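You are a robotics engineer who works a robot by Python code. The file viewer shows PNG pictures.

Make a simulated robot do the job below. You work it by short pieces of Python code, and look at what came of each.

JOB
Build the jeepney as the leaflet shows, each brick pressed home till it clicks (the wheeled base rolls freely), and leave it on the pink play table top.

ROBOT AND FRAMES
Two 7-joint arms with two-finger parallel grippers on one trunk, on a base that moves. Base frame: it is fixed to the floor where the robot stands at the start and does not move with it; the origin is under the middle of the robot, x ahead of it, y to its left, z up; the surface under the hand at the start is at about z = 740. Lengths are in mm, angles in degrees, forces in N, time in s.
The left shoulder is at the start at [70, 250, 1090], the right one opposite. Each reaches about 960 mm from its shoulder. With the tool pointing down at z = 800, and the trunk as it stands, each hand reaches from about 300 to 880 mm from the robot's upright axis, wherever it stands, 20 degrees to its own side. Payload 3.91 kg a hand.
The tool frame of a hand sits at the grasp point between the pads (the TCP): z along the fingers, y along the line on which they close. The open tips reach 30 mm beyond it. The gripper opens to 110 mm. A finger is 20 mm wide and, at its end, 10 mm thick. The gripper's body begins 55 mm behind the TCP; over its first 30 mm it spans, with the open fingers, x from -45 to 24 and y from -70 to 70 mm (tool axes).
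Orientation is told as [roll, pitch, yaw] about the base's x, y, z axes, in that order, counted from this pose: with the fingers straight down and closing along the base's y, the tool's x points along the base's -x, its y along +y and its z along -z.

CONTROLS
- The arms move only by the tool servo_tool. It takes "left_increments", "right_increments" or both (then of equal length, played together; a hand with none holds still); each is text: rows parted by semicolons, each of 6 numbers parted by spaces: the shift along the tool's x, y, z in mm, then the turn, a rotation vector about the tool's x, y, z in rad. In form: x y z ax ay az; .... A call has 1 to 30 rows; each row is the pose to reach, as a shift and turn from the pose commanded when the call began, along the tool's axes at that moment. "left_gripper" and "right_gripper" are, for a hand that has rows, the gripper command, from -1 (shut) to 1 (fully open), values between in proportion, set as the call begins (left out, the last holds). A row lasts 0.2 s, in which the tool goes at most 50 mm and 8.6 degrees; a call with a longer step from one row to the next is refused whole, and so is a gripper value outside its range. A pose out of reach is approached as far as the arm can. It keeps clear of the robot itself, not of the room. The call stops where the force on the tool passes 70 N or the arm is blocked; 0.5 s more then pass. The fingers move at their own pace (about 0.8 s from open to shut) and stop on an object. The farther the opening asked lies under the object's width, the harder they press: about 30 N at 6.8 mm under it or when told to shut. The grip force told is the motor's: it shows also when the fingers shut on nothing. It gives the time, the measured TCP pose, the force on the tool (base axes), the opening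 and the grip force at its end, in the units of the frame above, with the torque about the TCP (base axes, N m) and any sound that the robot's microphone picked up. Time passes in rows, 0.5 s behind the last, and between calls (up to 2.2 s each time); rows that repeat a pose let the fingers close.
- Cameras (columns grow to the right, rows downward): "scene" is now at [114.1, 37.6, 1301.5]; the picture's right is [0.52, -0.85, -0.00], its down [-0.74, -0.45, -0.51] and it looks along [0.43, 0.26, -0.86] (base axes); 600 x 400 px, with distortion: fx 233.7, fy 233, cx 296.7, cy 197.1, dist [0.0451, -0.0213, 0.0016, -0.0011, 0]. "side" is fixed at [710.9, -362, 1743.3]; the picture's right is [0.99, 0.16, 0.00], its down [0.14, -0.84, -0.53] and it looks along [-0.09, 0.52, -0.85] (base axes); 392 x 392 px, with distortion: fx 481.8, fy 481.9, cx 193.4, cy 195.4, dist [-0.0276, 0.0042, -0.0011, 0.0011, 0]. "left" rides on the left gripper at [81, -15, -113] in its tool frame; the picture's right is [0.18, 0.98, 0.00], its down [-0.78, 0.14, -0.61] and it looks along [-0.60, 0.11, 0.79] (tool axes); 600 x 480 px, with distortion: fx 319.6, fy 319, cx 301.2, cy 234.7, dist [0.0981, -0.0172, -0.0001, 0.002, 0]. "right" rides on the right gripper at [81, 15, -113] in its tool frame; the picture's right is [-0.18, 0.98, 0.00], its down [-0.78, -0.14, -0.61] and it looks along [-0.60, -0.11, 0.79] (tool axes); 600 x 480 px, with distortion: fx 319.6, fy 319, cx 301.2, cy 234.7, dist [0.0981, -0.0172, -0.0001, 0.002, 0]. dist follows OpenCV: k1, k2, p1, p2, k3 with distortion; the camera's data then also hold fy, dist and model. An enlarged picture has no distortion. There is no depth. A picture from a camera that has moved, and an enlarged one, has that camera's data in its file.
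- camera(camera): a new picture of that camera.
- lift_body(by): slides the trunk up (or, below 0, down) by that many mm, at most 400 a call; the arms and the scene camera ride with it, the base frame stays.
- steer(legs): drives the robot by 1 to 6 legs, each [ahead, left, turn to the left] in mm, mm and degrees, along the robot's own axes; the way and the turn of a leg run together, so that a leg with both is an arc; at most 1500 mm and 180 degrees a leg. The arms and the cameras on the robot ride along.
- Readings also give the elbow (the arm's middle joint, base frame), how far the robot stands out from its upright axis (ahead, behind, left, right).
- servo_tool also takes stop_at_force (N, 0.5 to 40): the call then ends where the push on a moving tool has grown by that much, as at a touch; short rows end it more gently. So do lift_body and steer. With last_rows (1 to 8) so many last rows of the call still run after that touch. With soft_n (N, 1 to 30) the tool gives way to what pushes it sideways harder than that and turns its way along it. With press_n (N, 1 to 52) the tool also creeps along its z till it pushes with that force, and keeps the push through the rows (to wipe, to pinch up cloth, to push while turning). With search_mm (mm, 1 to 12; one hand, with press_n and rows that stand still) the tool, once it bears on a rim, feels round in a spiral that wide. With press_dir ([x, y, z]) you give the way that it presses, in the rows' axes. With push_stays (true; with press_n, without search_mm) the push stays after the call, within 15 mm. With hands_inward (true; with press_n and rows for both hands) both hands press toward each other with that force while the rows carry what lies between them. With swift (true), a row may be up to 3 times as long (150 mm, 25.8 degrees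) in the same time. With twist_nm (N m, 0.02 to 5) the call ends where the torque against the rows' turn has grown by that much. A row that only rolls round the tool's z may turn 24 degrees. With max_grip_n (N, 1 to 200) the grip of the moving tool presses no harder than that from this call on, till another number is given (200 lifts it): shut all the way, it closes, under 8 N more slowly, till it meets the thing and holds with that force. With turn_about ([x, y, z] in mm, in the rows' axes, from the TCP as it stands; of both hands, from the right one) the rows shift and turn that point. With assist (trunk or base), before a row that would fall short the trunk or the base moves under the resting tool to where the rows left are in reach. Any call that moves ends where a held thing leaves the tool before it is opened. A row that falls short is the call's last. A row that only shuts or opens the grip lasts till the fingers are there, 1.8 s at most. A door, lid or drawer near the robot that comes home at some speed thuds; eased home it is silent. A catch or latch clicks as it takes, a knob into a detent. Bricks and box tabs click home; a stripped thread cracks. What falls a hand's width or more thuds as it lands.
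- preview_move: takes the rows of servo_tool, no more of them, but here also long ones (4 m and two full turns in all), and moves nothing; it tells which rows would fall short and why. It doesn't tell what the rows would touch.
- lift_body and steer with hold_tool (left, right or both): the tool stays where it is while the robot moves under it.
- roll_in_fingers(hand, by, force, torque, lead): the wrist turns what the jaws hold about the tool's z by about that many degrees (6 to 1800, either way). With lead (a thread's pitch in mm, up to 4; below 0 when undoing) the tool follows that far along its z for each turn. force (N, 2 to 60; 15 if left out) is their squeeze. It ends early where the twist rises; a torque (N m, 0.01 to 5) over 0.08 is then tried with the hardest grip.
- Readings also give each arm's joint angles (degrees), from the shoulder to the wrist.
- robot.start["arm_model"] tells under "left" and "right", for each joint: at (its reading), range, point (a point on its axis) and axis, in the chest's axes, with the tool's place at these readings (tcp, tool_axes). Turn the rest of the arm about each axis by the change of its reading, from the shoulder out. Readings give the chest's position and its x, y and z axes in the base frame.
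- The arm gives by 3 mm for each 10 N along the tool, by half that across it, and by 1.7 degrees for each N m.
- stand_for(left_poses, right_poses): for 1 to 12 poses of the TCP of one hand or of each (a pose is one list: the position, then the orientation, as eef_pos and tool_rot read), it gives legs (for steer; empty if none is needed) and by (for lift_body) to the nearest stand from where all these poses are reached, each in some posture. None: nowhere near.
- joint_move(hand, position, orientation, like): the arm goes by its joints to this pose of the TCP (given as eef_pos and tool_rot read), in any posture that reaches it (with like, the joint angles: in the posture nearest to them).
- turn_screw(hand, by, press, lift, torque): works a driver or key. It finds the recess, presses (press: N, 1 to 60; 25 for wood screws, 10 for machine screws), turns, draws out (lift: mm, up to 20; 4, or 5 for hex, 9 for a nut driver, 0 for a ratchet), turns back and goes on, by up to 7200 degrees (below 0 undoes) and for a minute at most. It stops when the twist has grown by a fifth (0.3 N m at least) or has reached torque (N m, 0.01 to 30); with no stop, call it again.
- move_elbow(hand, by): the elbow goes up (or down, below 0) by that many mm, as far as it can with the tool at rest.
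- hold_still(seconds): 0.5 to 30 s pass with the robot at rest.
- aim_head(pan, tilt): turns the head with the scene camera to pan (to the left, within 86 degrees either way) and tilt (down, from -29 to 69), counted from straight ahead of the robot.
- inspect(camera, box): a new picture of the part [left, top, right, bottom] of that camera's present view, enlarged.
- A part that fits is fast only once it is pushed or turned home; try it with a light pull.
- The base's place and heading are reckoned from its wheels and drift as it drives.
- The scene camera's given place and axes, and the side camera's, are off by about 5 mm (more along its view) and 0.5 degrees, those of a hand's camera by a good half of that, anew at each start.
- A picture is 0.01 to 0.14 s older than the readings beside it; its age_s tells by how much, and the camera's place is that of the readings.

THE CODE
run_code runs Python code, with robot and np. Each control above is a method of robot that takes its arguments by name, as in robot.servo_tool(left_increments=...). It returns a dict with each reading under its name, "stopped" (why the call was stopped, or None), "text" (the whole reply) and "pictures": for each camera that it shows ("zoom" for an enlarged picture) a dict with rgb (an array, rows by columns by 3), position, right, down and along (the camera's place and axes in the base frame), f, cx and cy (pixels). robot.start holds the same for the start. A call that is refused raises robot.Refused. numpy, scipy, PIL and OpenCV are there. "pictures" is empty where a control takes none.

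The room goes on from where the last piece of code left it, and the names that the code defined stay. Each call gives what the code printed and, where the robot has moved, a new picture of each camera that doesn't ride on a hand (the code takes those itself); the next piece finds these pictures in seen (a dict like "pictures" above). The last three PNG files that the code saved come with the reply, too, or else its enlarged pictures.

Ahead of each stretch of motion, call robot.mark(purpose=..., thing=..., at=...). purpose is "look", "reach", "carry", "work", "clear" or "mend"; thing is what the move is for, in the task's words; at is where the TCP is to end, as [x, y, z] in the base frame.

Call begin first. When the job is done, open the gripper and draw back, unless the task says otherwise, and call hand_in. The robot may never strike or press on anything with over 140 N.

Request:
begin()

```text
The code runs in /workdir/runs/start0.
time_s: 0.0
left_eef_pos: [524.8, 405.6, 1070.0]
left_tool_rot: [-0.1, 0.0, 0.0]
left_contact_force: [-0.5, -0.3, 0.2]
left_moment: [-0.02, 0.0, 0.0]
left_opening: 110.3
left_grip_force: 0.1
left_joint angles: [91.1, 65.1, -64.7, 104.0, 97.1, -115.2, 40.5]
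left_elbow: [254.5, 605.2, 1100.0]
right_eef_pos: [498.9, -48.2, 1003.1]
right_tool_rot: [-0.1, 0.0, -0.1]
right_contact_force: [0.2, -0.4, 0.1]
right_moment: [0.05, -0.02, -0.03]
right_opening: 109.7
right_grip_force: 0.0
right_joint angles: [92.6, 25.7, -76.7, 108.9, -83.2, 102.8, -95.8]
right_elbow: [437.1, -405.6, 1110.1]
trunk travel left (down, up): [-525.0, 415.0]
robot x, y, heading: [2.0, -3.7, 0.1]
stands out: [583.0, 290.0, 687.0, 477.0]
chest position: [3.5, 1.3, 1088.7]
chest axes: [[1.0, 0.0, -0.0038], [0.0, 1.0, -0.0012], [0.0038, 0.0012, 1.0]]
head pan, tilt: [31.3, 59.3]
at 0 s; pictures: scene, side
```

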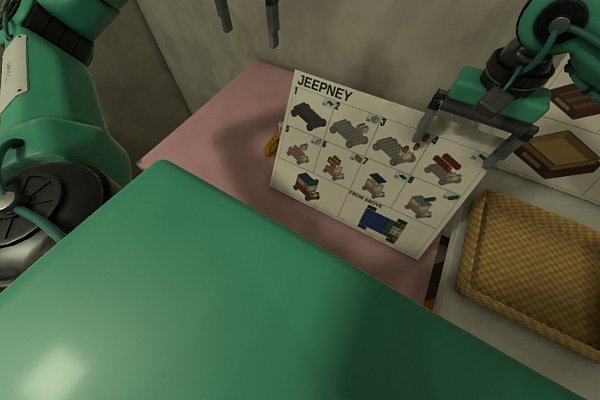

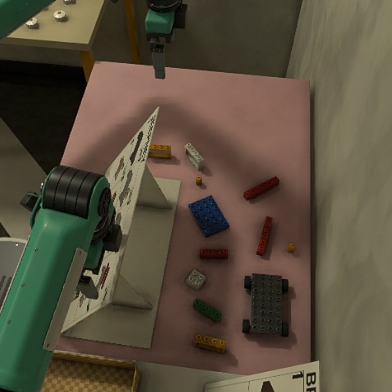

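```python
from PIL import Image
import cv2
def save(p,name): Image.fromarray(p['rgb'] if isinstance(p,dict) else p).save(name)
r=robot.inspect(camera="scene",box=[265,60,495,265]); z=r['pictures']['zoom']; print(z['rgb'].shape, {k:v for k,v in z.items() if k!='rgb'}); save(z,'a.png')
r=robot.inspect(camera="side",box=[130,130,330,370]); z=r['pictures']['zoom']; print(z['rgb'].shape); save(z,'b.png')
print(robot.start['arm_model'])
print(robot.start.keys())
```

```text
(396, 600, 3) {'position': array([ 114.1,   37.6, 1301.5]), 'right': array([ 0.5195, -0.8545, -0.0009]), 'down': array([-0.7367, -0.4474, -0.5071]), 'along': array([ 0.4329,  0.2642, -0.8619]), 'f': 453.8, 'cx': 141.5, 'cy': 264.2, 'age_s': 0.041}
(392, 392, 3)
{'left': {'at': [91.06, 65.13, -64.66, 103.97, 97.14, -115.23, 40.54], 'range': [[-66.0, 170.0], [-23.0, 147.0], [-147.0, 147.0], [2.0, 144.0], [-164.0, 164.0], [-115.0, 115.0], [-172.0, 172.0]], 'point': [[65.9, 173.1, 0.8], [65.9, 248.7, 0.9], [116.3, 357.6, 2.1], [250.3, 604.0, 14.0], [343.4, 550.1, 67.3], [515.7, 402.0, 175.4], [516.1, 402.1, 120.4]], 'axis': [[0.0, -1.0, -0.0012], [-0.0223, -0.0012, 0.9997], [-0.4205, -0.9072, -0.0105], [0.4084, -0.1789, -0.8951], [-0.6847, 0.5884, -0.43], [-0.6497, -0.7601, -0.0057], [-0.0068, -0.0016, 1.0]], 'slides': [False, False, False, False, False, False, False], 'tcp': [517.0, 402.3, -14.6], 'tool_axes': [[-1.0, -0.0002, -0.0068], [-0.0003, 1.0, 0.0016], [0.0068, 0.0016, -1.0]]}, 'right': {'at': [92.58, 25.73, -76.7, 108.89, -83.17, 102.84, -95.78], 'range': [[-66.0, 170.0], [-23.0, 147.0], [-147.0, 147.0], [2.0, 144.0], [-164.0, 164.0], [-115.0, 115.0], [-172.0, 172.0]], 'point': [[65.9, -175.7, 0.4], [65.9, -251.3, 0.3], [173.9, -303.4, 5.5], [434.0, -407.4, 22.7], [465.2, -295.1, 51.7], [489.7, -51.2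, 108.0], [490.1, -51.1, 53.0]], 'axis': [[0.0, -1.0, -0.0012], [0.0489, 0.0012, -0.9988], [0.8998, -0.4341, 0.0435], [-0.1473, -0.2084, 0.9669], [0.0973, 0.9698, 0.2238], [-0.9948, 0.1014, -0.0066], [0.0068, 0.001, -1.0]], 'slides': [False, False, False, False, False, False, False], 'tcp': [491.0, -51.0, -82.0], 'tool_axes': [[-1.0, 0.0006, -0.0068], [0.0006, 1.0, 0.001], [0.0068, 0.001, -1.0]]}}
dict_keys(['stopped', 'text', 'time_s', 'left_eef_pos', 'left_tool_rot', 'left_contact_force', 'left_moment', 'left_opening', 'left_grip_force', 'left_joint angles', 'left_elbow', 'right_eef_pos', 'right_tool_rot', 'right_contact_force', 'right_moment', 'right_opening', 'right_grip_force', 'right_joint angles', 'right_elbow', 'trunk travel left (down, up)', 'robot x, y, heading', 'stands out', 'chest position', 'chest axes', 'head pan, tilt', 'pictures', 'arm_model'])
at 0 s; pictures: a.png, b.png
```

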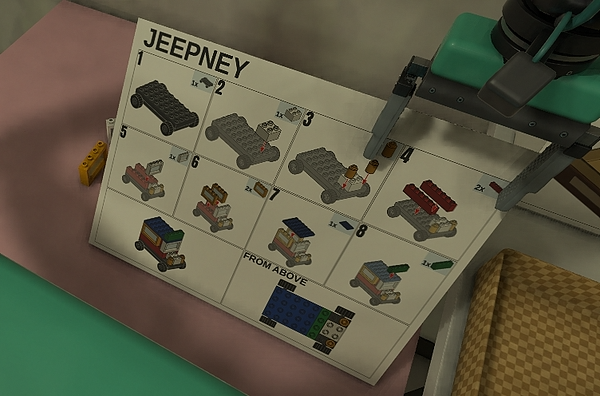

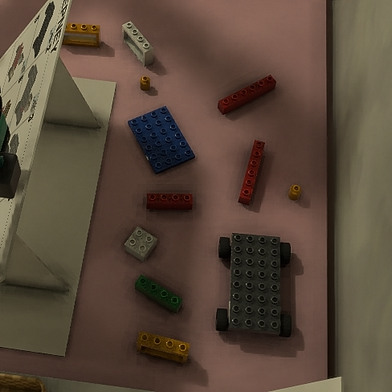

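```python
def zoom(cam,box,name=None,up=1):
    r=robot.inspect(camera=cam,box=[int(b) for b in box]); z=r['pictures']['zoom']
    if name:
        im=z['rgb']
        if up!=1: im=cv2.resize(im,None,fx=up,fy=up,interpolation=cv2.INTER_CUBIC)
        save(im,name)
    return z
zoom('scene',[280,85,380,152],'a.png',2)
zoom('scene',[365,112,485,192],'b.png',2)
zoom('scene',[275,135,375,205],'c.png',2)
```

```text
at 0 s; pictures: a.png, b.png, c.png
```

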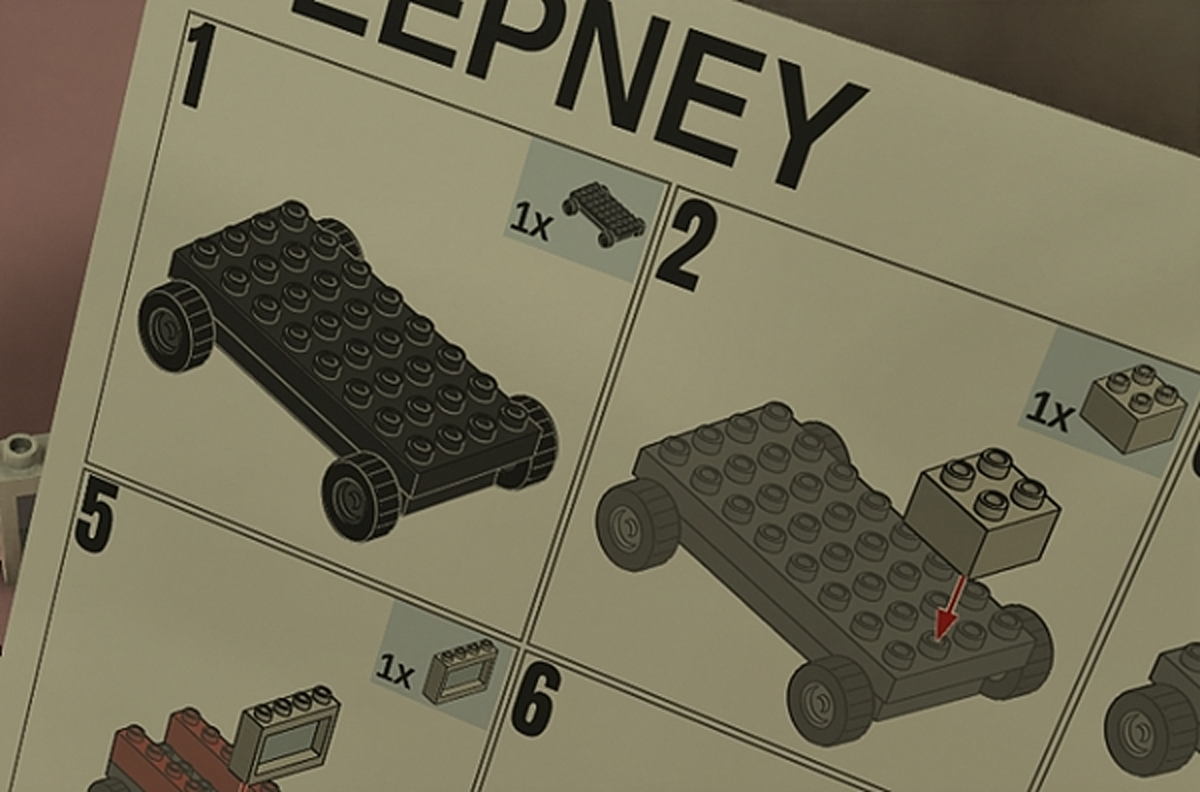

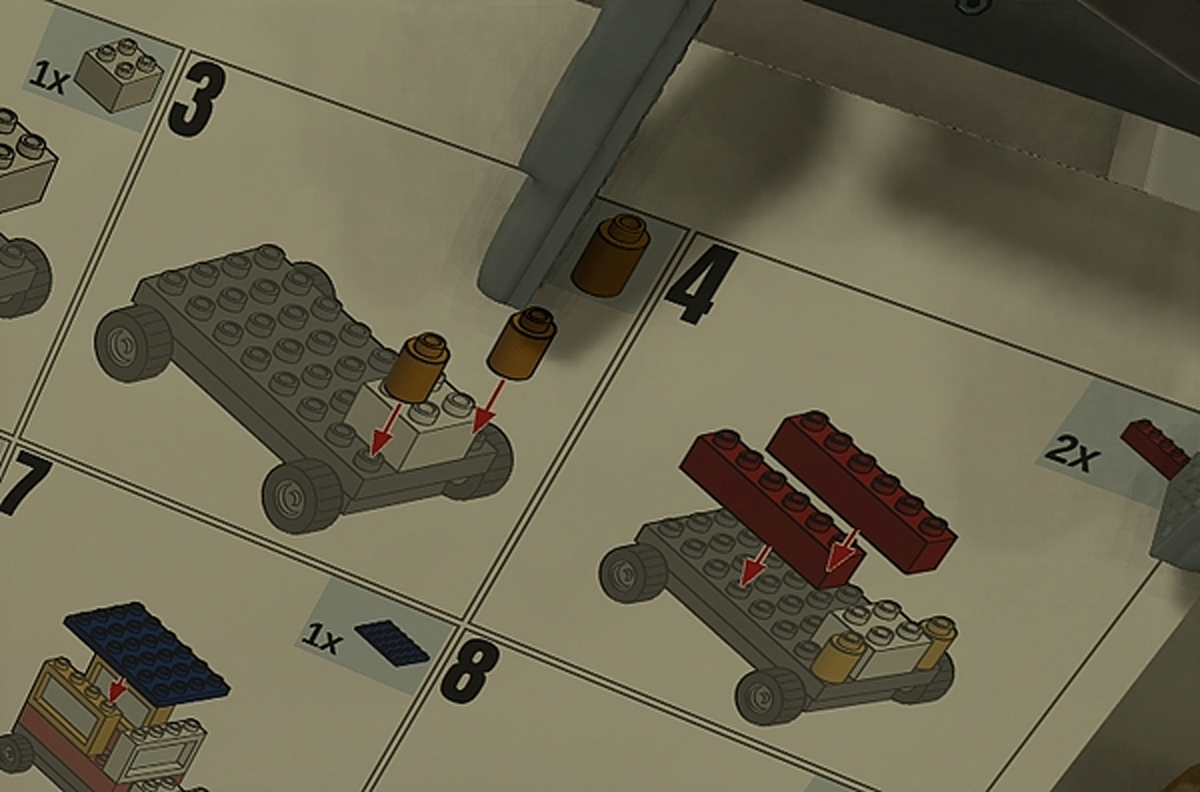

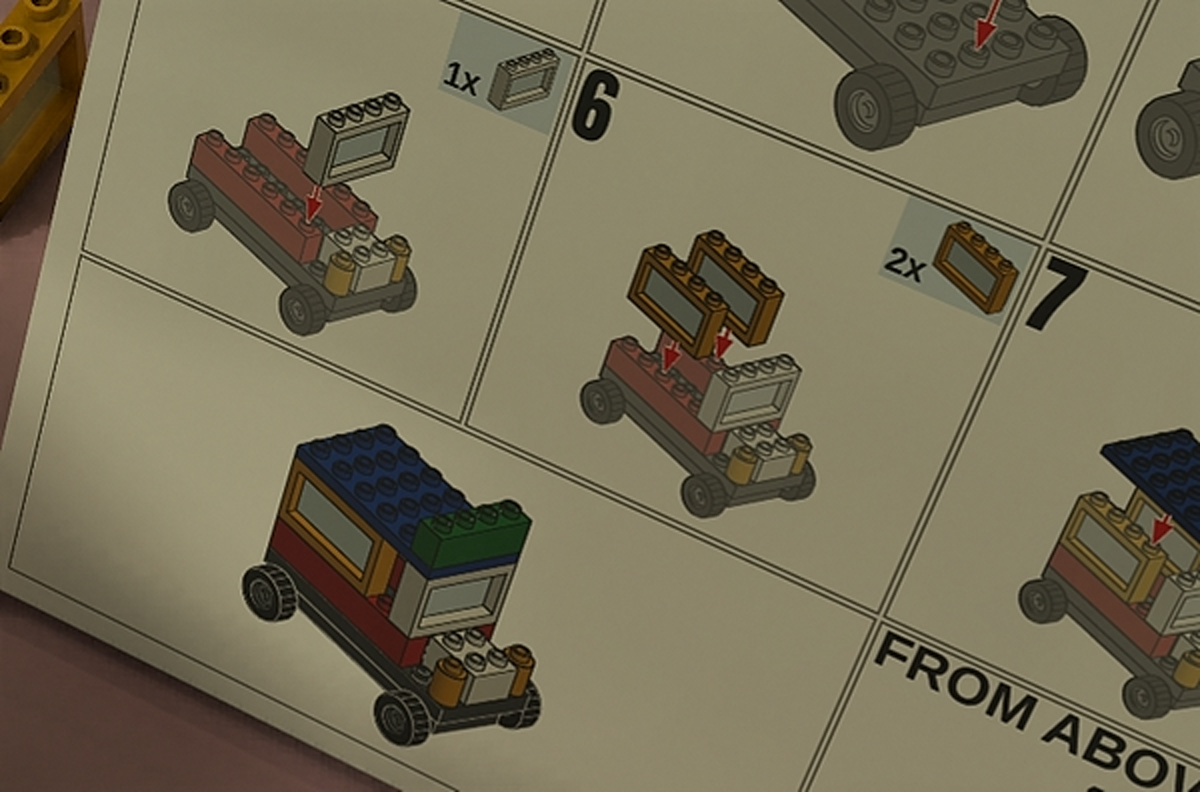

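```python
zoom('scene',[355,165,455,232],'a.png',2)
zoom('scene',[335,190,435,257],'b.png',2)
zoom('scene',[275,160,345,212],'c.png',2)
```

```text
at 0 s; pictures: a.png, b.png, c.png
```

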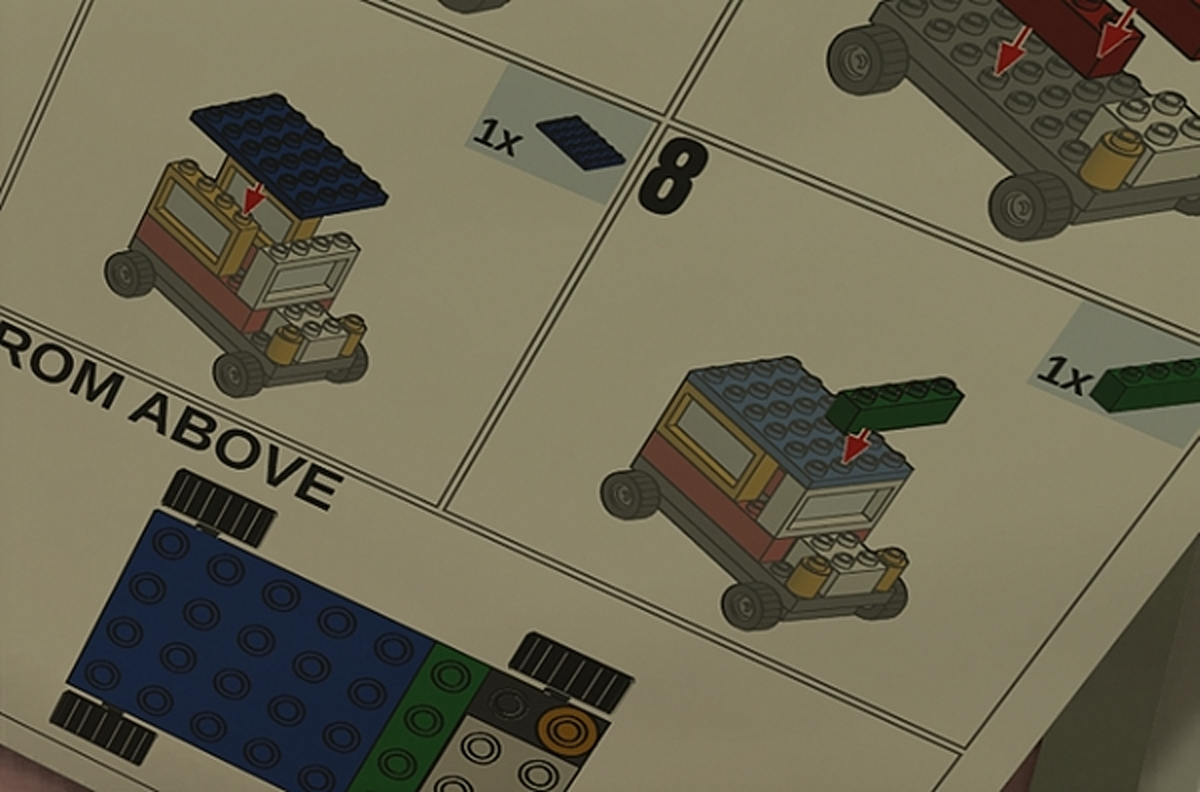

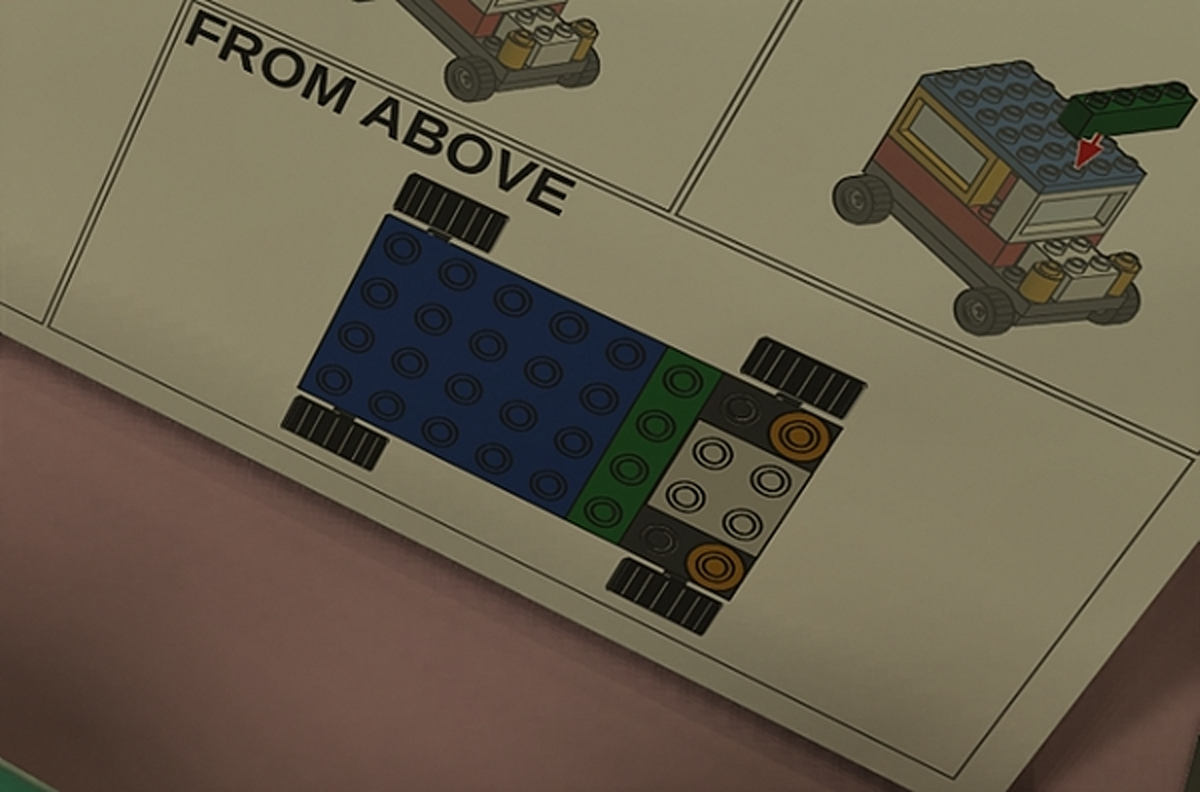

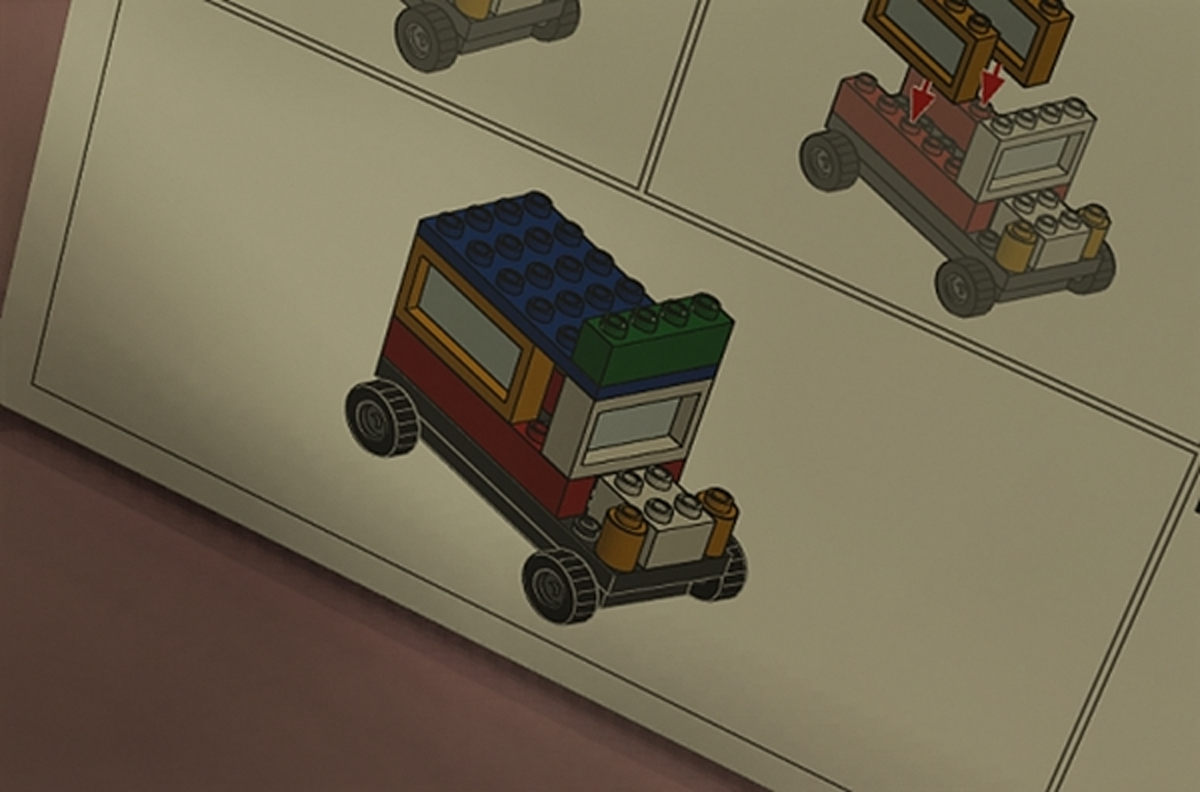

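```python
zA=zoom('side',[135,130,225,220],'a.png',2.5)
zB=zoom('side',[220,165,310,255],'b.png',2.5)
zC=zoom('side',[180,240,305,365],'c.png',2.5)
for z in (zA,zB,zC): print({k:v for k,v in z.items() if k!='rgb'})
```

```text
{'position': array([ 710.9, -362. , 1743.3]), 'right': array([0.9867, 0.1627, 0.    ]), 'down': array([ 0.1378, -0.8355, -0.5319]), 'along': array([-0.0865,  0.5248, -0.8468]), 'f': 2098.3, 'cx': 254.4, 'cy': 284.7, 'age_s': 0.121}
{'position': array([ 710.9, -362. , 1743.3]), 'right': array([0.9867, 0.1627, 0.    ]), 'down': array([ 0.1378, -0.8355, -0.5319]), 'along': array([-0.0865,  0.5248, -0.8468]), 'f': 2094.5, 'cx': -115.8, 'cy': 132.1, 'age_s': 0.121}
{'position': array([ 710.9, -362. , 1743.3]), 'right': array([0.9867, 0.1627, 0.    ]), 'down': array([ 0.1378, -0.8355, -0.5319]), 'along': array([-0.0865,  0.5248, -0.8468]), 'f': 1500.2, 'cx': 42.5, 'cy': -138.9, 'age_s': 0.121}
at 0 s; pictures: a.png, b.png, c.png
```

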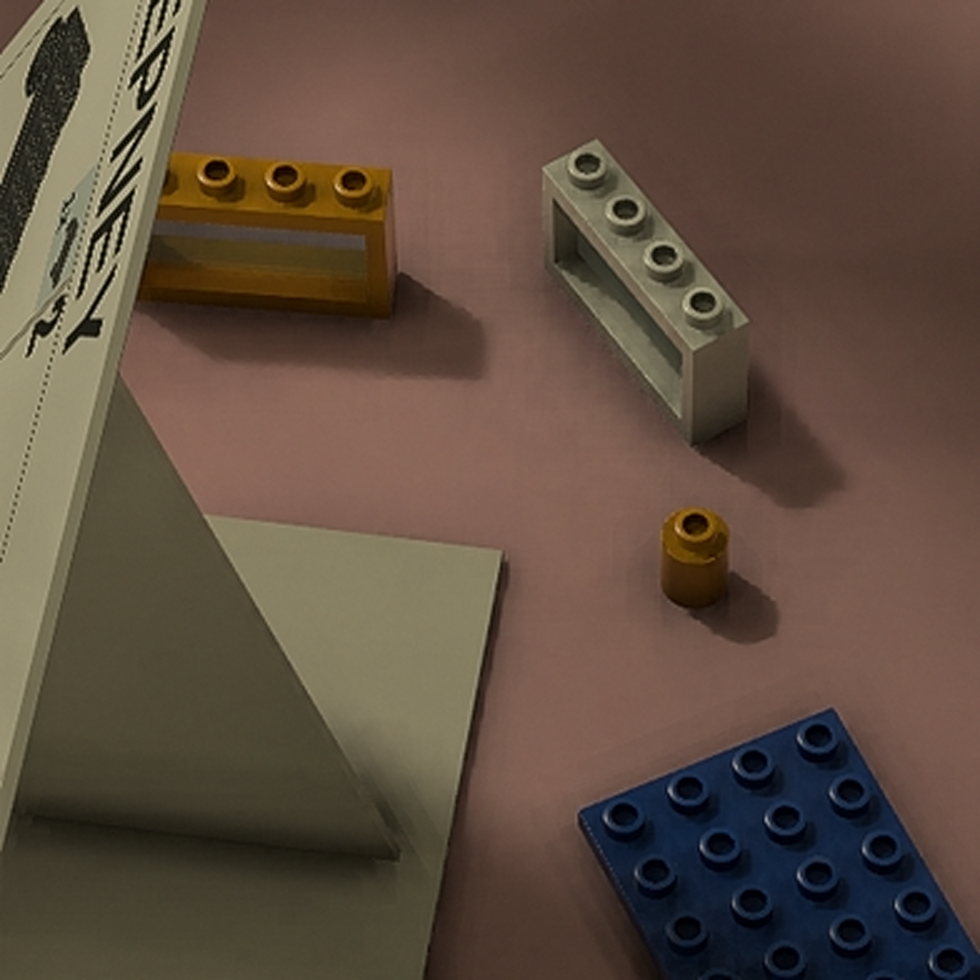

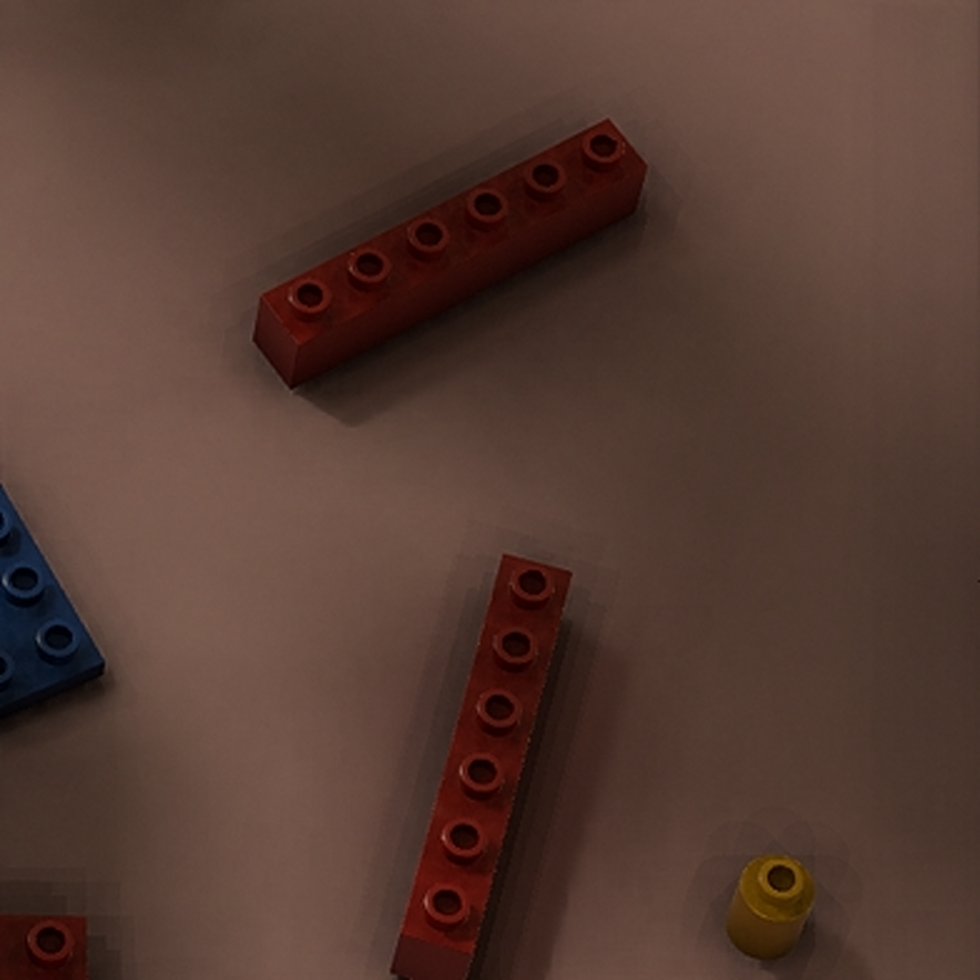

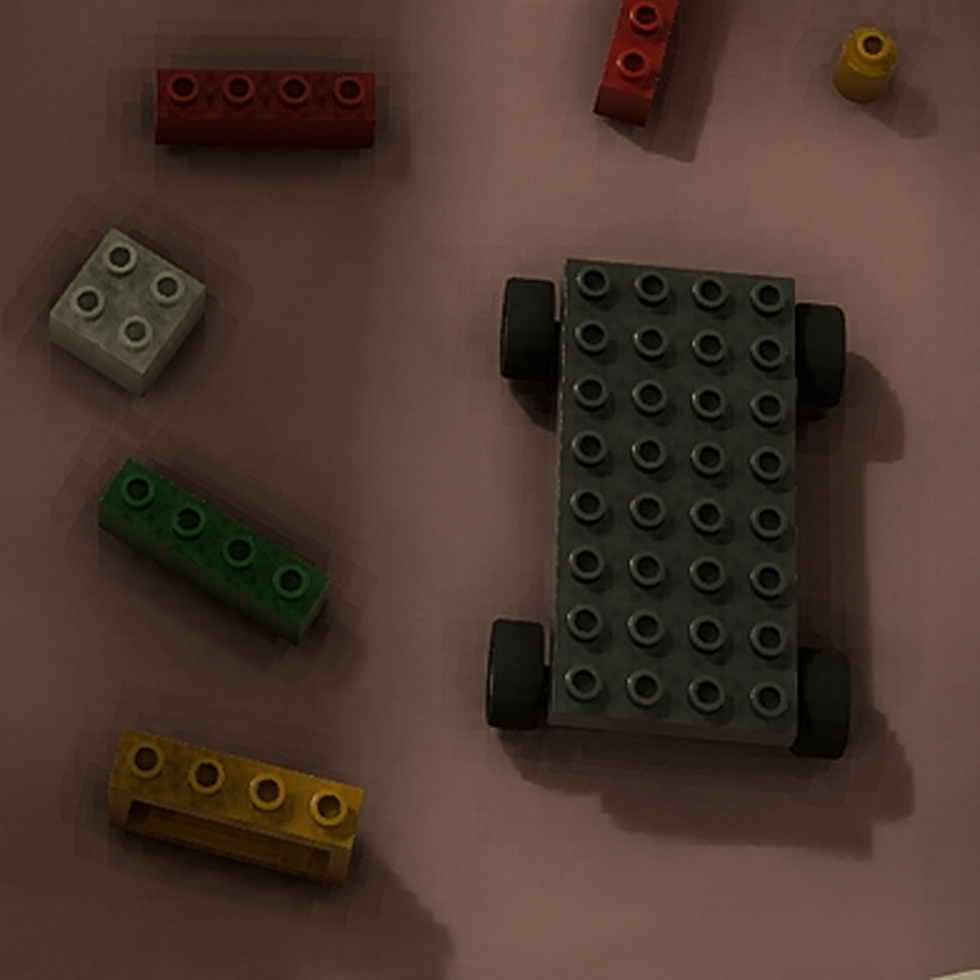

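```python
L0=robot.camera(camera='left')['pictures']['left']; R0=robot.camera(camera='right')['pictures']['right']
S0=robot.camera(camera='side')['pictures']['side']
save(L0,'a.png'); save(R0,'b.png'); save(cv2.resize(S0['rgb'],None,fx=2.5,fy=2.5,interpolation=cv2.INTER_CUBIC),'c.png')
for z in (L0,R0,S0): print({k:v for k,v in z.items() if k!='rgb'})
```

```text
{'position': array([ 445.2,  390.7, 1181.2]), 'right': array([-0.1798,  0.9837, -0.0025]), 'down': array([0.7756, 0.1434, 0.6147]), 'along': array([ 0.6051,  0.1086, -0.7887]), 'f': 319.6, 'cx': 301.2, 'cy': 234.7, 'fy': 319.0, 'dist': array([ 0.0981, -0.0172, -0.0001,  0.002 ,  0.    ]), 'model': 'radial', 'age_s': 0.023}
{'position': array([ 418.6,  -32.9, 1116.5]), 'right': array([ 0.1795,  0.9838, -0.0017]), 'down': array([ 0.7761, -0.1405,  0.6148]), 'along': array([ 0.6046, -0.1116, -0.7887]), 'f': 319.6, 'cx': 301.2, 'cy': 234.7, 'fy': 319.0, 'dist': array([ 0.0981, -0.0172, -0.0001,  0.002 ,  0.    ]), 'model': 'radial', 'age_s': 0.031}
{'position': array([ 710.9, -362. , 1743.3]), 'right': array([0.9867, 0.1627, 0.    ]), 'down': array([ 0.1378, -0.8355, -0.5319]), 'along': array([-0.0865,  0.5248, -0.8468]), 'f': 481.8, 'cx': 193.4, 'cy': 195.4, 'fy': 481.9, 'dist': array([-0.0276,  0.0042, -0.0011,  0.0011,  0.    ]), 'model': 'radial', 'age_s': 0.121}
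at 0 s; pictures: a.png, b.png, c.png
```

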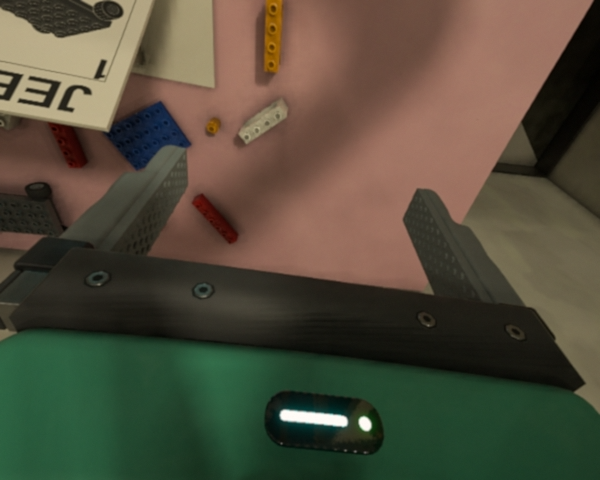

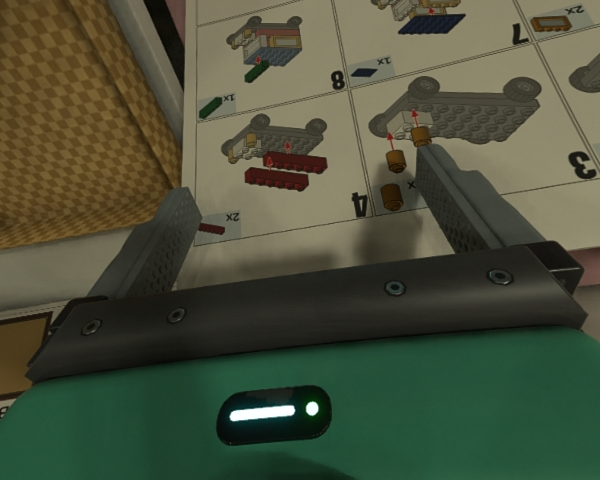

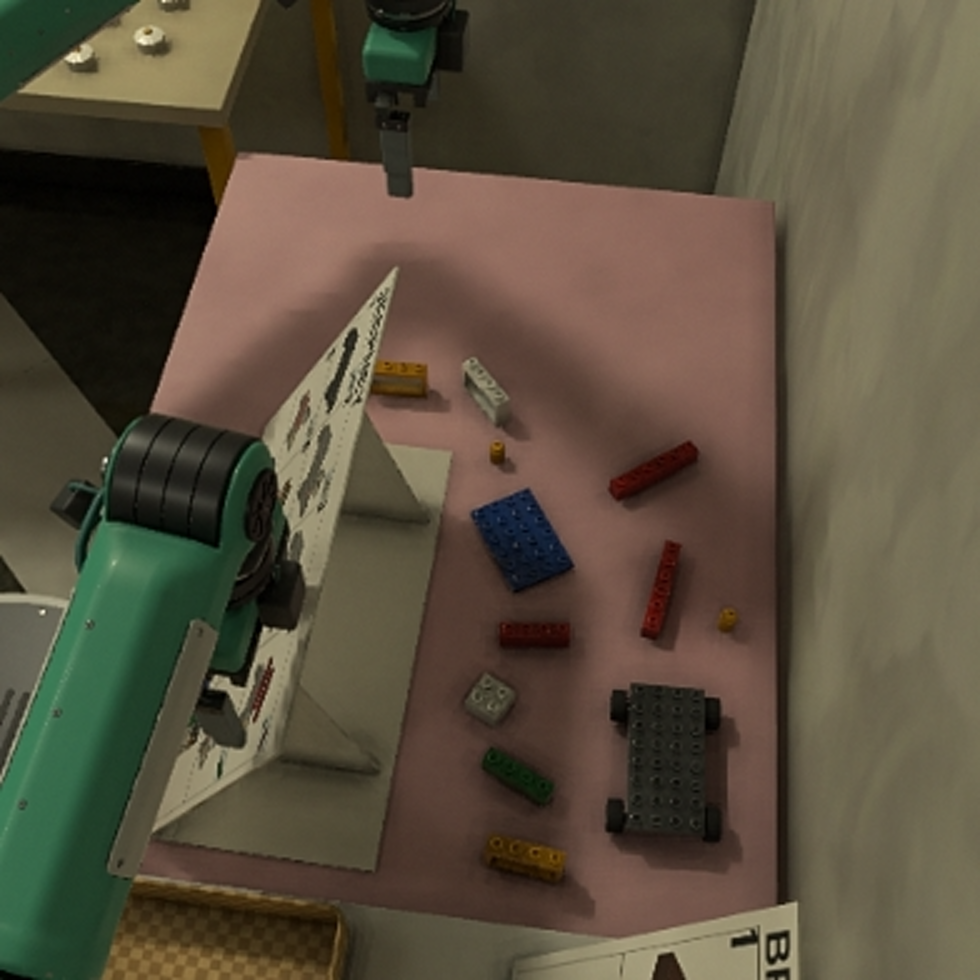

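```python
from scipy.spatial.transform import Rotation as Rot
from scipy.optimize import least_squares
np.set_printoptions(precision=2,suppress=True,linewidth=160)
def KD(p):
    K=np.array([[p['f'],0,p['cx']],[0,p.get('fy',p['f']),p['cy']],[0,0,1.]]); D=np.array(p.get('dist',np.zeros(5)),float); return K,D
def camR(p):
    M=np.array([p['right'],p['down'],p['along']],float); U,_,Vt=np.linalg.svd(M); return U@Vt
def ray(p,uv):
    K,D=KD(p); n=cv2.undistortPoints(np.array(uv,float).reshape(-1,1,2),K,D).reshape(-1,2)
    d=np.c_[n,np.ones(len(n))]@camR(p); return d/np.linalg.norm(d,axis=1)[:,None]
def onz(p,uv,z):
    d=ray(p,uv); o=np.array(p['position']); t=(z-o[2])/d[:,2]; r=o+t[:,None]*d; return r[0] if np.ndim(uv)==1 else r
def proj(p,X):
    K,D=KD(p); Xc=(np.array(X,float).reshape(-1,3)-p['position'])@camR(p).T
    uv,_=cv2.projectPoints(Xc,np.zeros(3),np.zeros(3),K,D); uv=uv.reshape(-1,2); return uv[0] if np.ndim(X)==1 else uv
def tri(obs):
    A=np.zeros((3,3));b=np.zeros(3)
    for p,uv in obs:
        d=ray(p,uv)[0]; M=np.eye(3)-np.outer(d,d); A+=M; b+=M@p['position']
    X=np.linalg.solve(A,b); return X,[round(float(np.linalg.norm(np.cross(X-p['position'],ray(p,uv)[0]))),1) for p,uv in obs]
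u=lambda x,y,s=2.5:((x+.5)/s-.5,(y+.5)/s-.5)
SC0=robot.start['pictures']['scene']
print('round',tri([(zA,u(694,525)),(L0,(212,127))]))
print('white win', tri([(zA,u(586,163)),(L0,(282,107))]), tri([(zA,u(703,303)),(L0,(247,137))]))
print('yellow', tri([(zA,u(353,182)),(L0,(272,65))]))
print('leaflet corner',tri([(S0,u(397,268)),(L0,(108,131)),(SC0,(295,69))]))
print('blue corner',tri([(zA,u(833,710)),(L0,(190,143))]),tri([(zA,u(581,812)),(L0,(160,101))]))
for nm,z,pts,h in [('base',zC,[(592,282),(768,294),(583,681),(768,697)],775),('w22',zC,[(120,257),(166,286),(88,300),(136,331)],763),('green',zC,[(137,488),(290,580)],763),('yel1',zC,[(145,759),(328,807)],783),('red4',zC,[(184,87),(349,90)],763),
   ('redA',zB,[(309,295),(603,147)],763),('redB',zB,[(532,583),(446,903)],763),('rnd2',zB,[(780,877)],763),('rnd1',zA,[(694,525)],763),('wwin',zA,[(586,163),(703,303)],783),('yel2',zA,[(217,172),(353,182)],783),('blue',zA,[(623,817),(817,738),(947,962)],750)]:
    P=onz(z,[u(*q) for q in pts],h); print(nm,P[:,:2].round(1).tolist(), np.linalg.norm(np.diff(P,axis=0),axis=1))
for nm,q in [('tblFL',(238,153)),('tblFR',(775,202)),('tblNR',(776,905)),('foot',(451,451)),('foot',(376,870)),('foot',(160,840))]: print(nm,onz(S0,u(*q),740))
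for q in [(270,187),(418,260),(257,60),(135,167),(423,305)]: print(q,onz(SC0,q,740))
```

```text
round (array([614.85, 301.1 , 756.94]), [0.1, 0.1])
white win (array([572.24, 389.48, 767.42]), [2.9, 2.9]) (array([610.01, 348.76, 777.63]), [1.0, 1.0])
yellow (array([524.26, 370.57, 776.62]), [1.0, 1.0])
leaflet corner (array([ 530.68,  296.74, 1004.84]), [1.5, 2.1, 2.5])
blue corner (array([651.43, 267.55, 739.5 ]), [0.7, 0.7]) (array([600.79, 232.25, 739.85]), [0.5, 0.5])
base [[777.3, 57.9], [825.4, 62.2], [785.5, -53.2], [833.3, -49.5]] [ 48.35 122.12  47.91]
w22 [[646.8, 49.0], [660.9, 42.5], [640.1, 34.9], [654.8, 28.0]] [15.48 22.15 16.17]
green [[662.2, -16.5], [706.6, -34.9]] [48.07]
yel1 [[676.5, -93.9], [724.2, -98.3]] [47.87]
red4 [[656.6, 103.8], [703.5, 110.6]] [47.46]
redA [[740.2, 276.5], [801.7, 326.8]] [79.49]
redB [[794.9, 211.2], [783.5, 132.4]] [79.63]
rnd2 [[851.3, 149.6]] []
rnd1 [[615.4, 297.0]] []
wwin [[576.8, 379.4], [609.8, 344.1]] [48.34]
yel2 [[493.1, 362.9], [524.6, 365.2]] [31.65]
blue [[610.9, 226.2], [650.2, 253.5], [686.3, 201.4]] [47.85 63.38]
tblFL [240.05 680.5  740.  ]
tblFR [876.93 702.47 740.  ]
tblNR [906.72 -95.05 740.  ]
foot [568.09 299.09 740.  ]
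foot [ 580.58 -120.04  740.  ]
foot [ 397.27 -125.85  740.  ]
(270, 187) [385.23 292.38 740.  ]
(418, 260) [ 397.51 -127.52  740.  ]
(257, 60) [881.67 699.09 740.  ]
(135, 167) [236.78 673.26 740.  ]
(423, 305) [ 306.45 -164.62  740.  ]
at 0 s; pictures: none, as the robot has not moved
```

```python
def bright(im,g=0.55): return (255*(im/255.)**g).astype(np.uint8)
z=zoom('side',[0,170,130,392]); save(bright(cv2.resize(z['rgb'],None,fx=2.5,fy=2.5,interpolation=cv2.INTER_CUBIC)),'a.png'); zD=z
z=zoom('side',[0,0,200,200]); save(bright(cv2.resize(z['rgb'],None,fx=2.5,fy=2.5,interpolation=cv2.INTER_CUBIC)),'b.png'); zE=z
z=zoom('scene',[380,150,600,400]); save(bright(cv2.resize(z['rgb'],None,fx=2,fy=2,interpolation=cv2.INTER_CUBIC)),'c.png'); zF=z
r=robot.preview_move(left_increments="-150 -300 100 0 0 0")
print(r['text'])
print(r.keys())
print(robot.stand_for(left_poses=[[851,150,765,0,0,0],[700,-96,780,0,0,0],[650,38,765,0,0,0]])['text'])
```

```text
every row is in reach
dict_keys(['stopped', 'text', 'every row is in reach', 'pictures'])
legs: [[0.0, 0.0, -60.0]]
by: 0.0
at 0 s; pictures: scene, side, a.png, b.png, c.png
```

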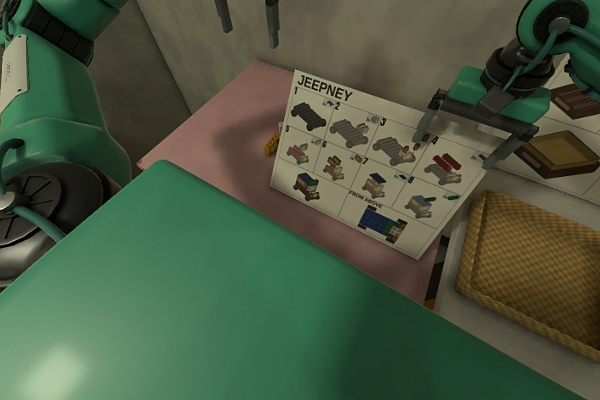

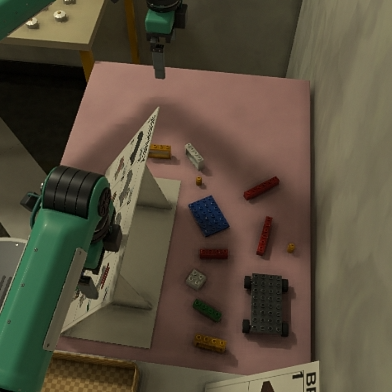

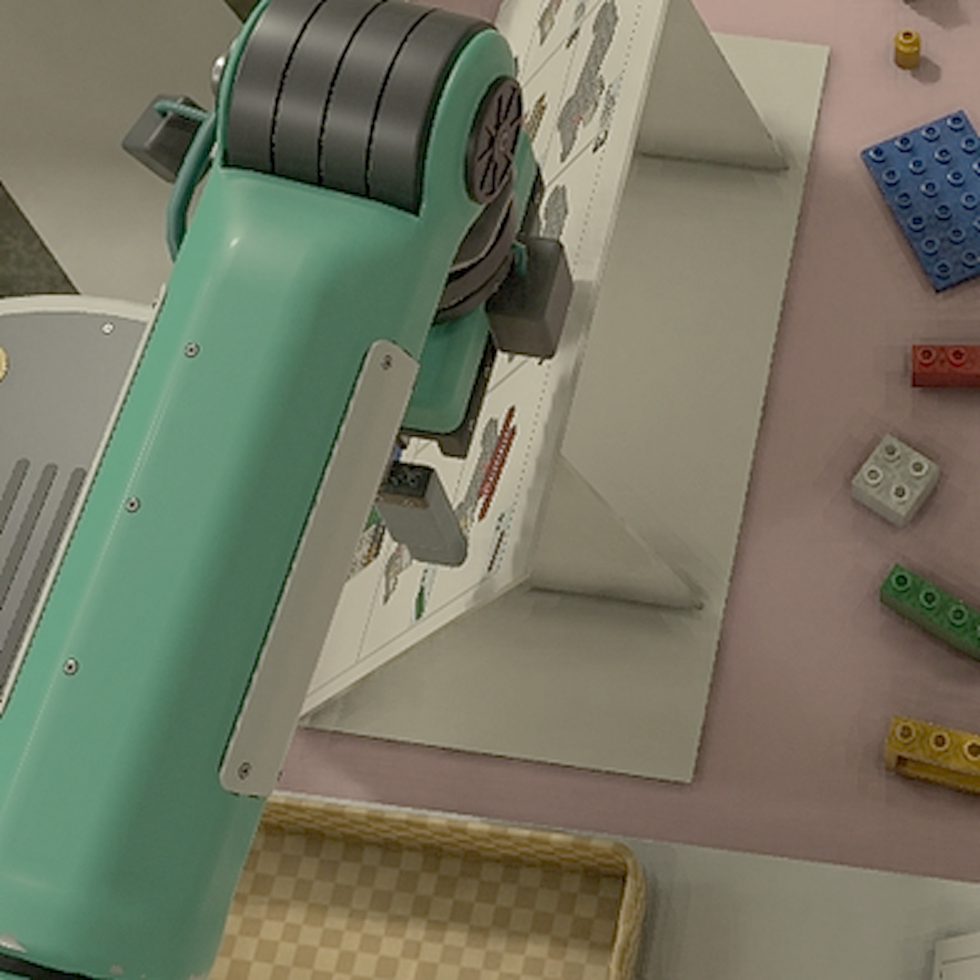

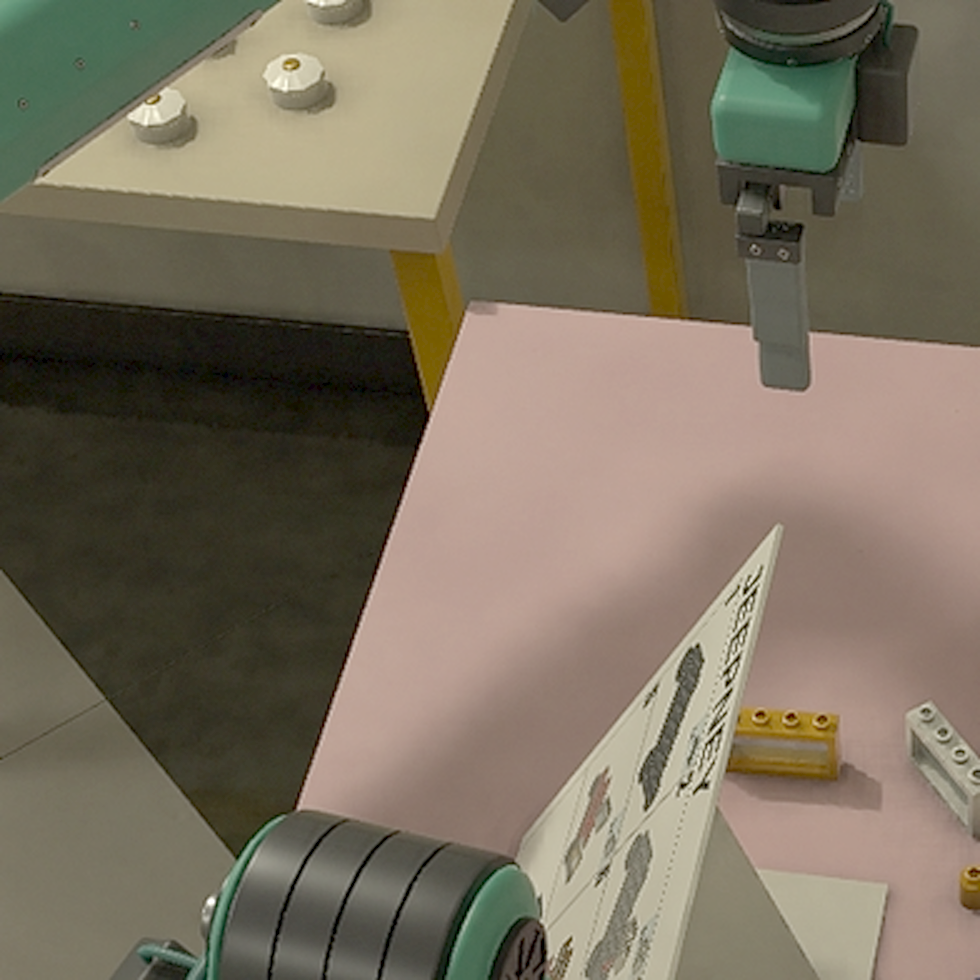

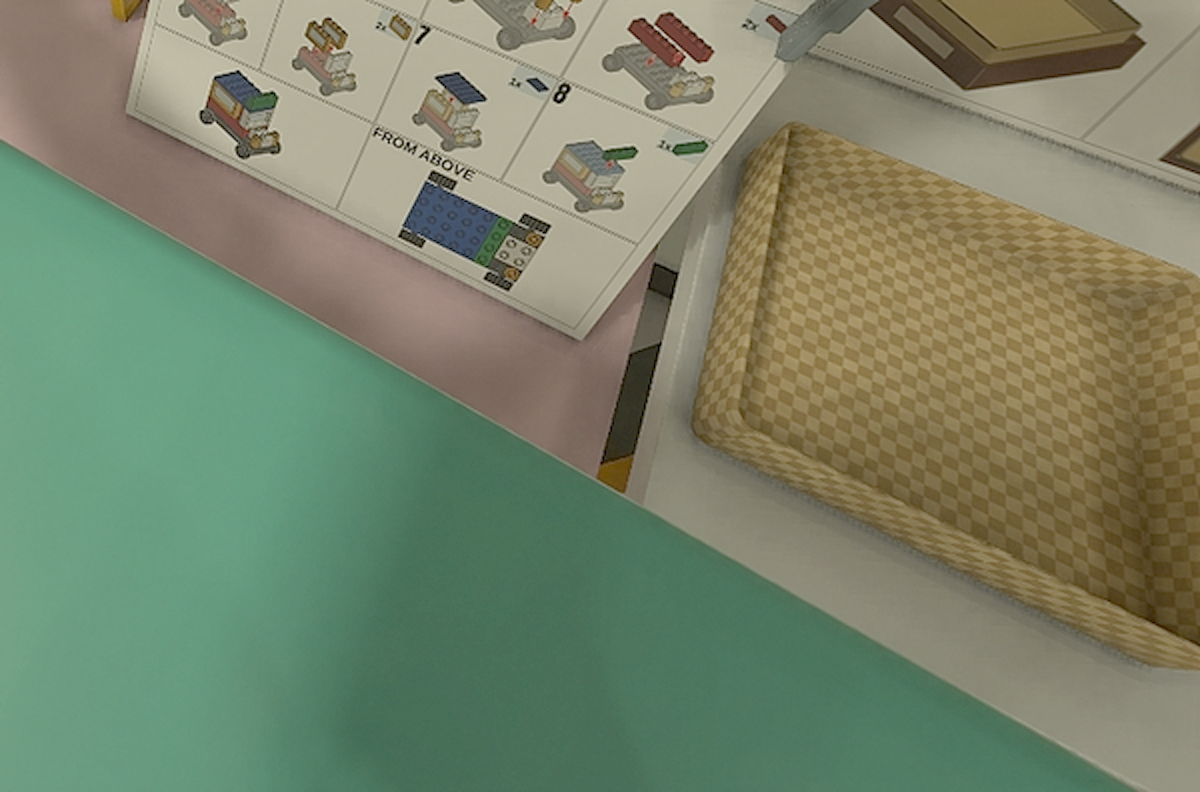

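```python
AM=robot.start['arm_model']
R0T=np.diag([-1.,1,-1])
def rpy2R(r): return Rot.from_euler('xyz',r,degrees=True).as_matrix()@R0T
def R2rpy(R): return Rot.from_matrix(R@R0T.T).as_euler('xyz',degrees=True)
def rodr(a,t):
    a=np.array(a,float); a=a/np.linalg.norm(a); K=np.array([[0,-a[2],a[1]],[a[2],0,-a[0]],[-a[1],a[0],0]]); return np.eye(3)+np.sin(t)*K+(1-np.cos(t))*K@K
def fk(hand,q,cp,cR):
    m=AM[hand]; R=np.eye(3); t=np.zeros(3); pts=[];axs=[]
    for i in range(7):
        p=np.array(m['point'][i]); a=np.array(m['axis'][i])
        pts.append(R@p+t); axs.append(R@a)
        Ri=rodr(a,np.radians(q[i]-m['at'][i])); t=R@(p-Ri@p)+t; R=R@Ri
    tcp=R@np.array(m['tcp'])+t; Rt=R@np.array(m['tool_axes']).T
    return cp+cR@tcp, cR@Rt, np.array(pts)@cR.T+cp, np.array(axs)@cR.T
st=robot.start
def chest(s): return np.array(s['chest position']),np.array(s['chest axes']).T
for h in ('left','right'):
    p,R,pts,ax=fk(h,st[h+'_joint angles'],*chest(st)); print(p,R2rpy(R)); print(pts)
for h in (200,250,300,350): print(h,onz(zD,[u(0,298),u(60,295),u(150,312)],h).tolist())
print('floor line',onz(zE,[u(0,570),u(235,860)],0))
print('far table',onz(zE,[u(437,218),u(0,180)],740), onz(zE,[u(0,300),u(420,335)],100))
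print('leaflet R top', onz(zD,u(365,600),1005), onz(SC0,(490,150),1005))
print('gusset tips',onz(zD,[u(785,168),u(700,605),u(640,155),u(530,588),u(305,722)],743))
print(robot.start['text'])
```

```text
[ 520.59  403.26 1071.71] [ 0.06 -0.23 -0.07]
[[  69.4   174.4  1089.04]
 [  69.4   250.   1089.05]
 [ 119.86  358.88 1089.97]
 [ 254.04  605.22 1101.14]
 [ 347.28  551.26 1154.14]
 [ 519.82  403.07 1261.72]
 [ 520.07  403.14 1206.71]]
[ 494.17  -49.45 1005.03] [ 0.02 -0.23  0.02]
[[  69.4  -174.4  1089.06]
 [  69.4  -250.   1089.05]
 [ 177.45 -302.04 1093.94]
 [ 437.66 -405.88 1110.37]
 [ 468.88 -293.52 1139.13]
 [ 493.41  -49.53 1195.04]
 [ 493.65  -49.47 1140.04]]
200 [[-132.67085781980757, 298.56705739961717, 200.0], [-85.14005680917262, 309.1970306157226, 200.0], [-6.887114693921376, 306.3443639380913, 200.0]]
250 [[-105.34075810426918, 277.1659345654431, 250.0], [-59.34986511575039, 287.4515167617823, 250.0], [16.36782973340712, 284.6912710871196, 250.0]]
300 [[-78.01065838873069, 255.764811731269, 300.0], [-33.559673422328046, 265.70600290784193, 300.0], [39.62277416073562, 263.0381782361479, 300.0]]
350 [[-50.68055867319242, 234.3636888970949, 350.0], [-7.769481728905703, 243.9604890539016, 350.0], [62.87771858806411, 241.38508538517624, 350.0]]
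floor line [[-459.34 1009.81    0.  ]
 [-120.09  715.68    0.  ]]
far table [[199.83 751.45 740.  ]
 [-86.14 740.61 740.  ]] [[-526.83 1272.27  100.  ]
 [ -95.25 1292.77  100.  ]]
leaflet R top [ 484.29 -140.58 1005.  ] [ 504.3   -95.18 1005.  ]
gusset tips [[ 560.76  212.89  743.  ]
 [ 566.26  -37.78  743.  ]
 [ 479.95  208.04  743.  ]
 [ 482.07  -42.95  743.  ]
 [ 393.2  -124.25  743.  ]]
time_s: 0.0
left_eef_pos: [524.8, 405.6, 1070.0]
left_tool_rot: [-0.1, 0.0, 0.0]
left_contact_force: [-0.5, -0.3, 0.2]
left_moment: [-0.02, 0.0, 0.0]
left_opening: 110.3
left_grip_force: 0.1
left_joint angles: [91.1, 65.1, -64.7, 104.0, 97.1, -115.2, 40.5]
left_elbow: [254.5, 605.2, 1100.0]
right_eef_pos: [498.9, -48.2, 1003.1]
right_tool_rot: [-0.1, 0.0, -0.1]
right_contact_force: [0.2, -0.4, 0.1]
right_moment: [0.05, -0.02, -0.03]
right_opening: 109.7
right_grip_force: 0.0
right_joint angles: [92.6, 25.7, -76.7, 108.9, -83.2, 102.8, -95.8]
right_elbow: [437.1, -405.6, 1110.1]
trunk travel left (down, up): [-525.0, 415.0]
robot x, y, heading: [2.0, -3.7, 0.1]
stands out: [583.0, 290.0, 687.0, 477.0]
chest position: [3.5, 1.3, 1088.7]
chest axes: [[1.0, 0.0, -0.0038], [0.0, 1.0, -0.0012], [0.0038, 0.0012, 1.0]]
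head pan, tilt: [31.3, 59.3]
at 0 s; pictures: none, as the robot has not moved
```

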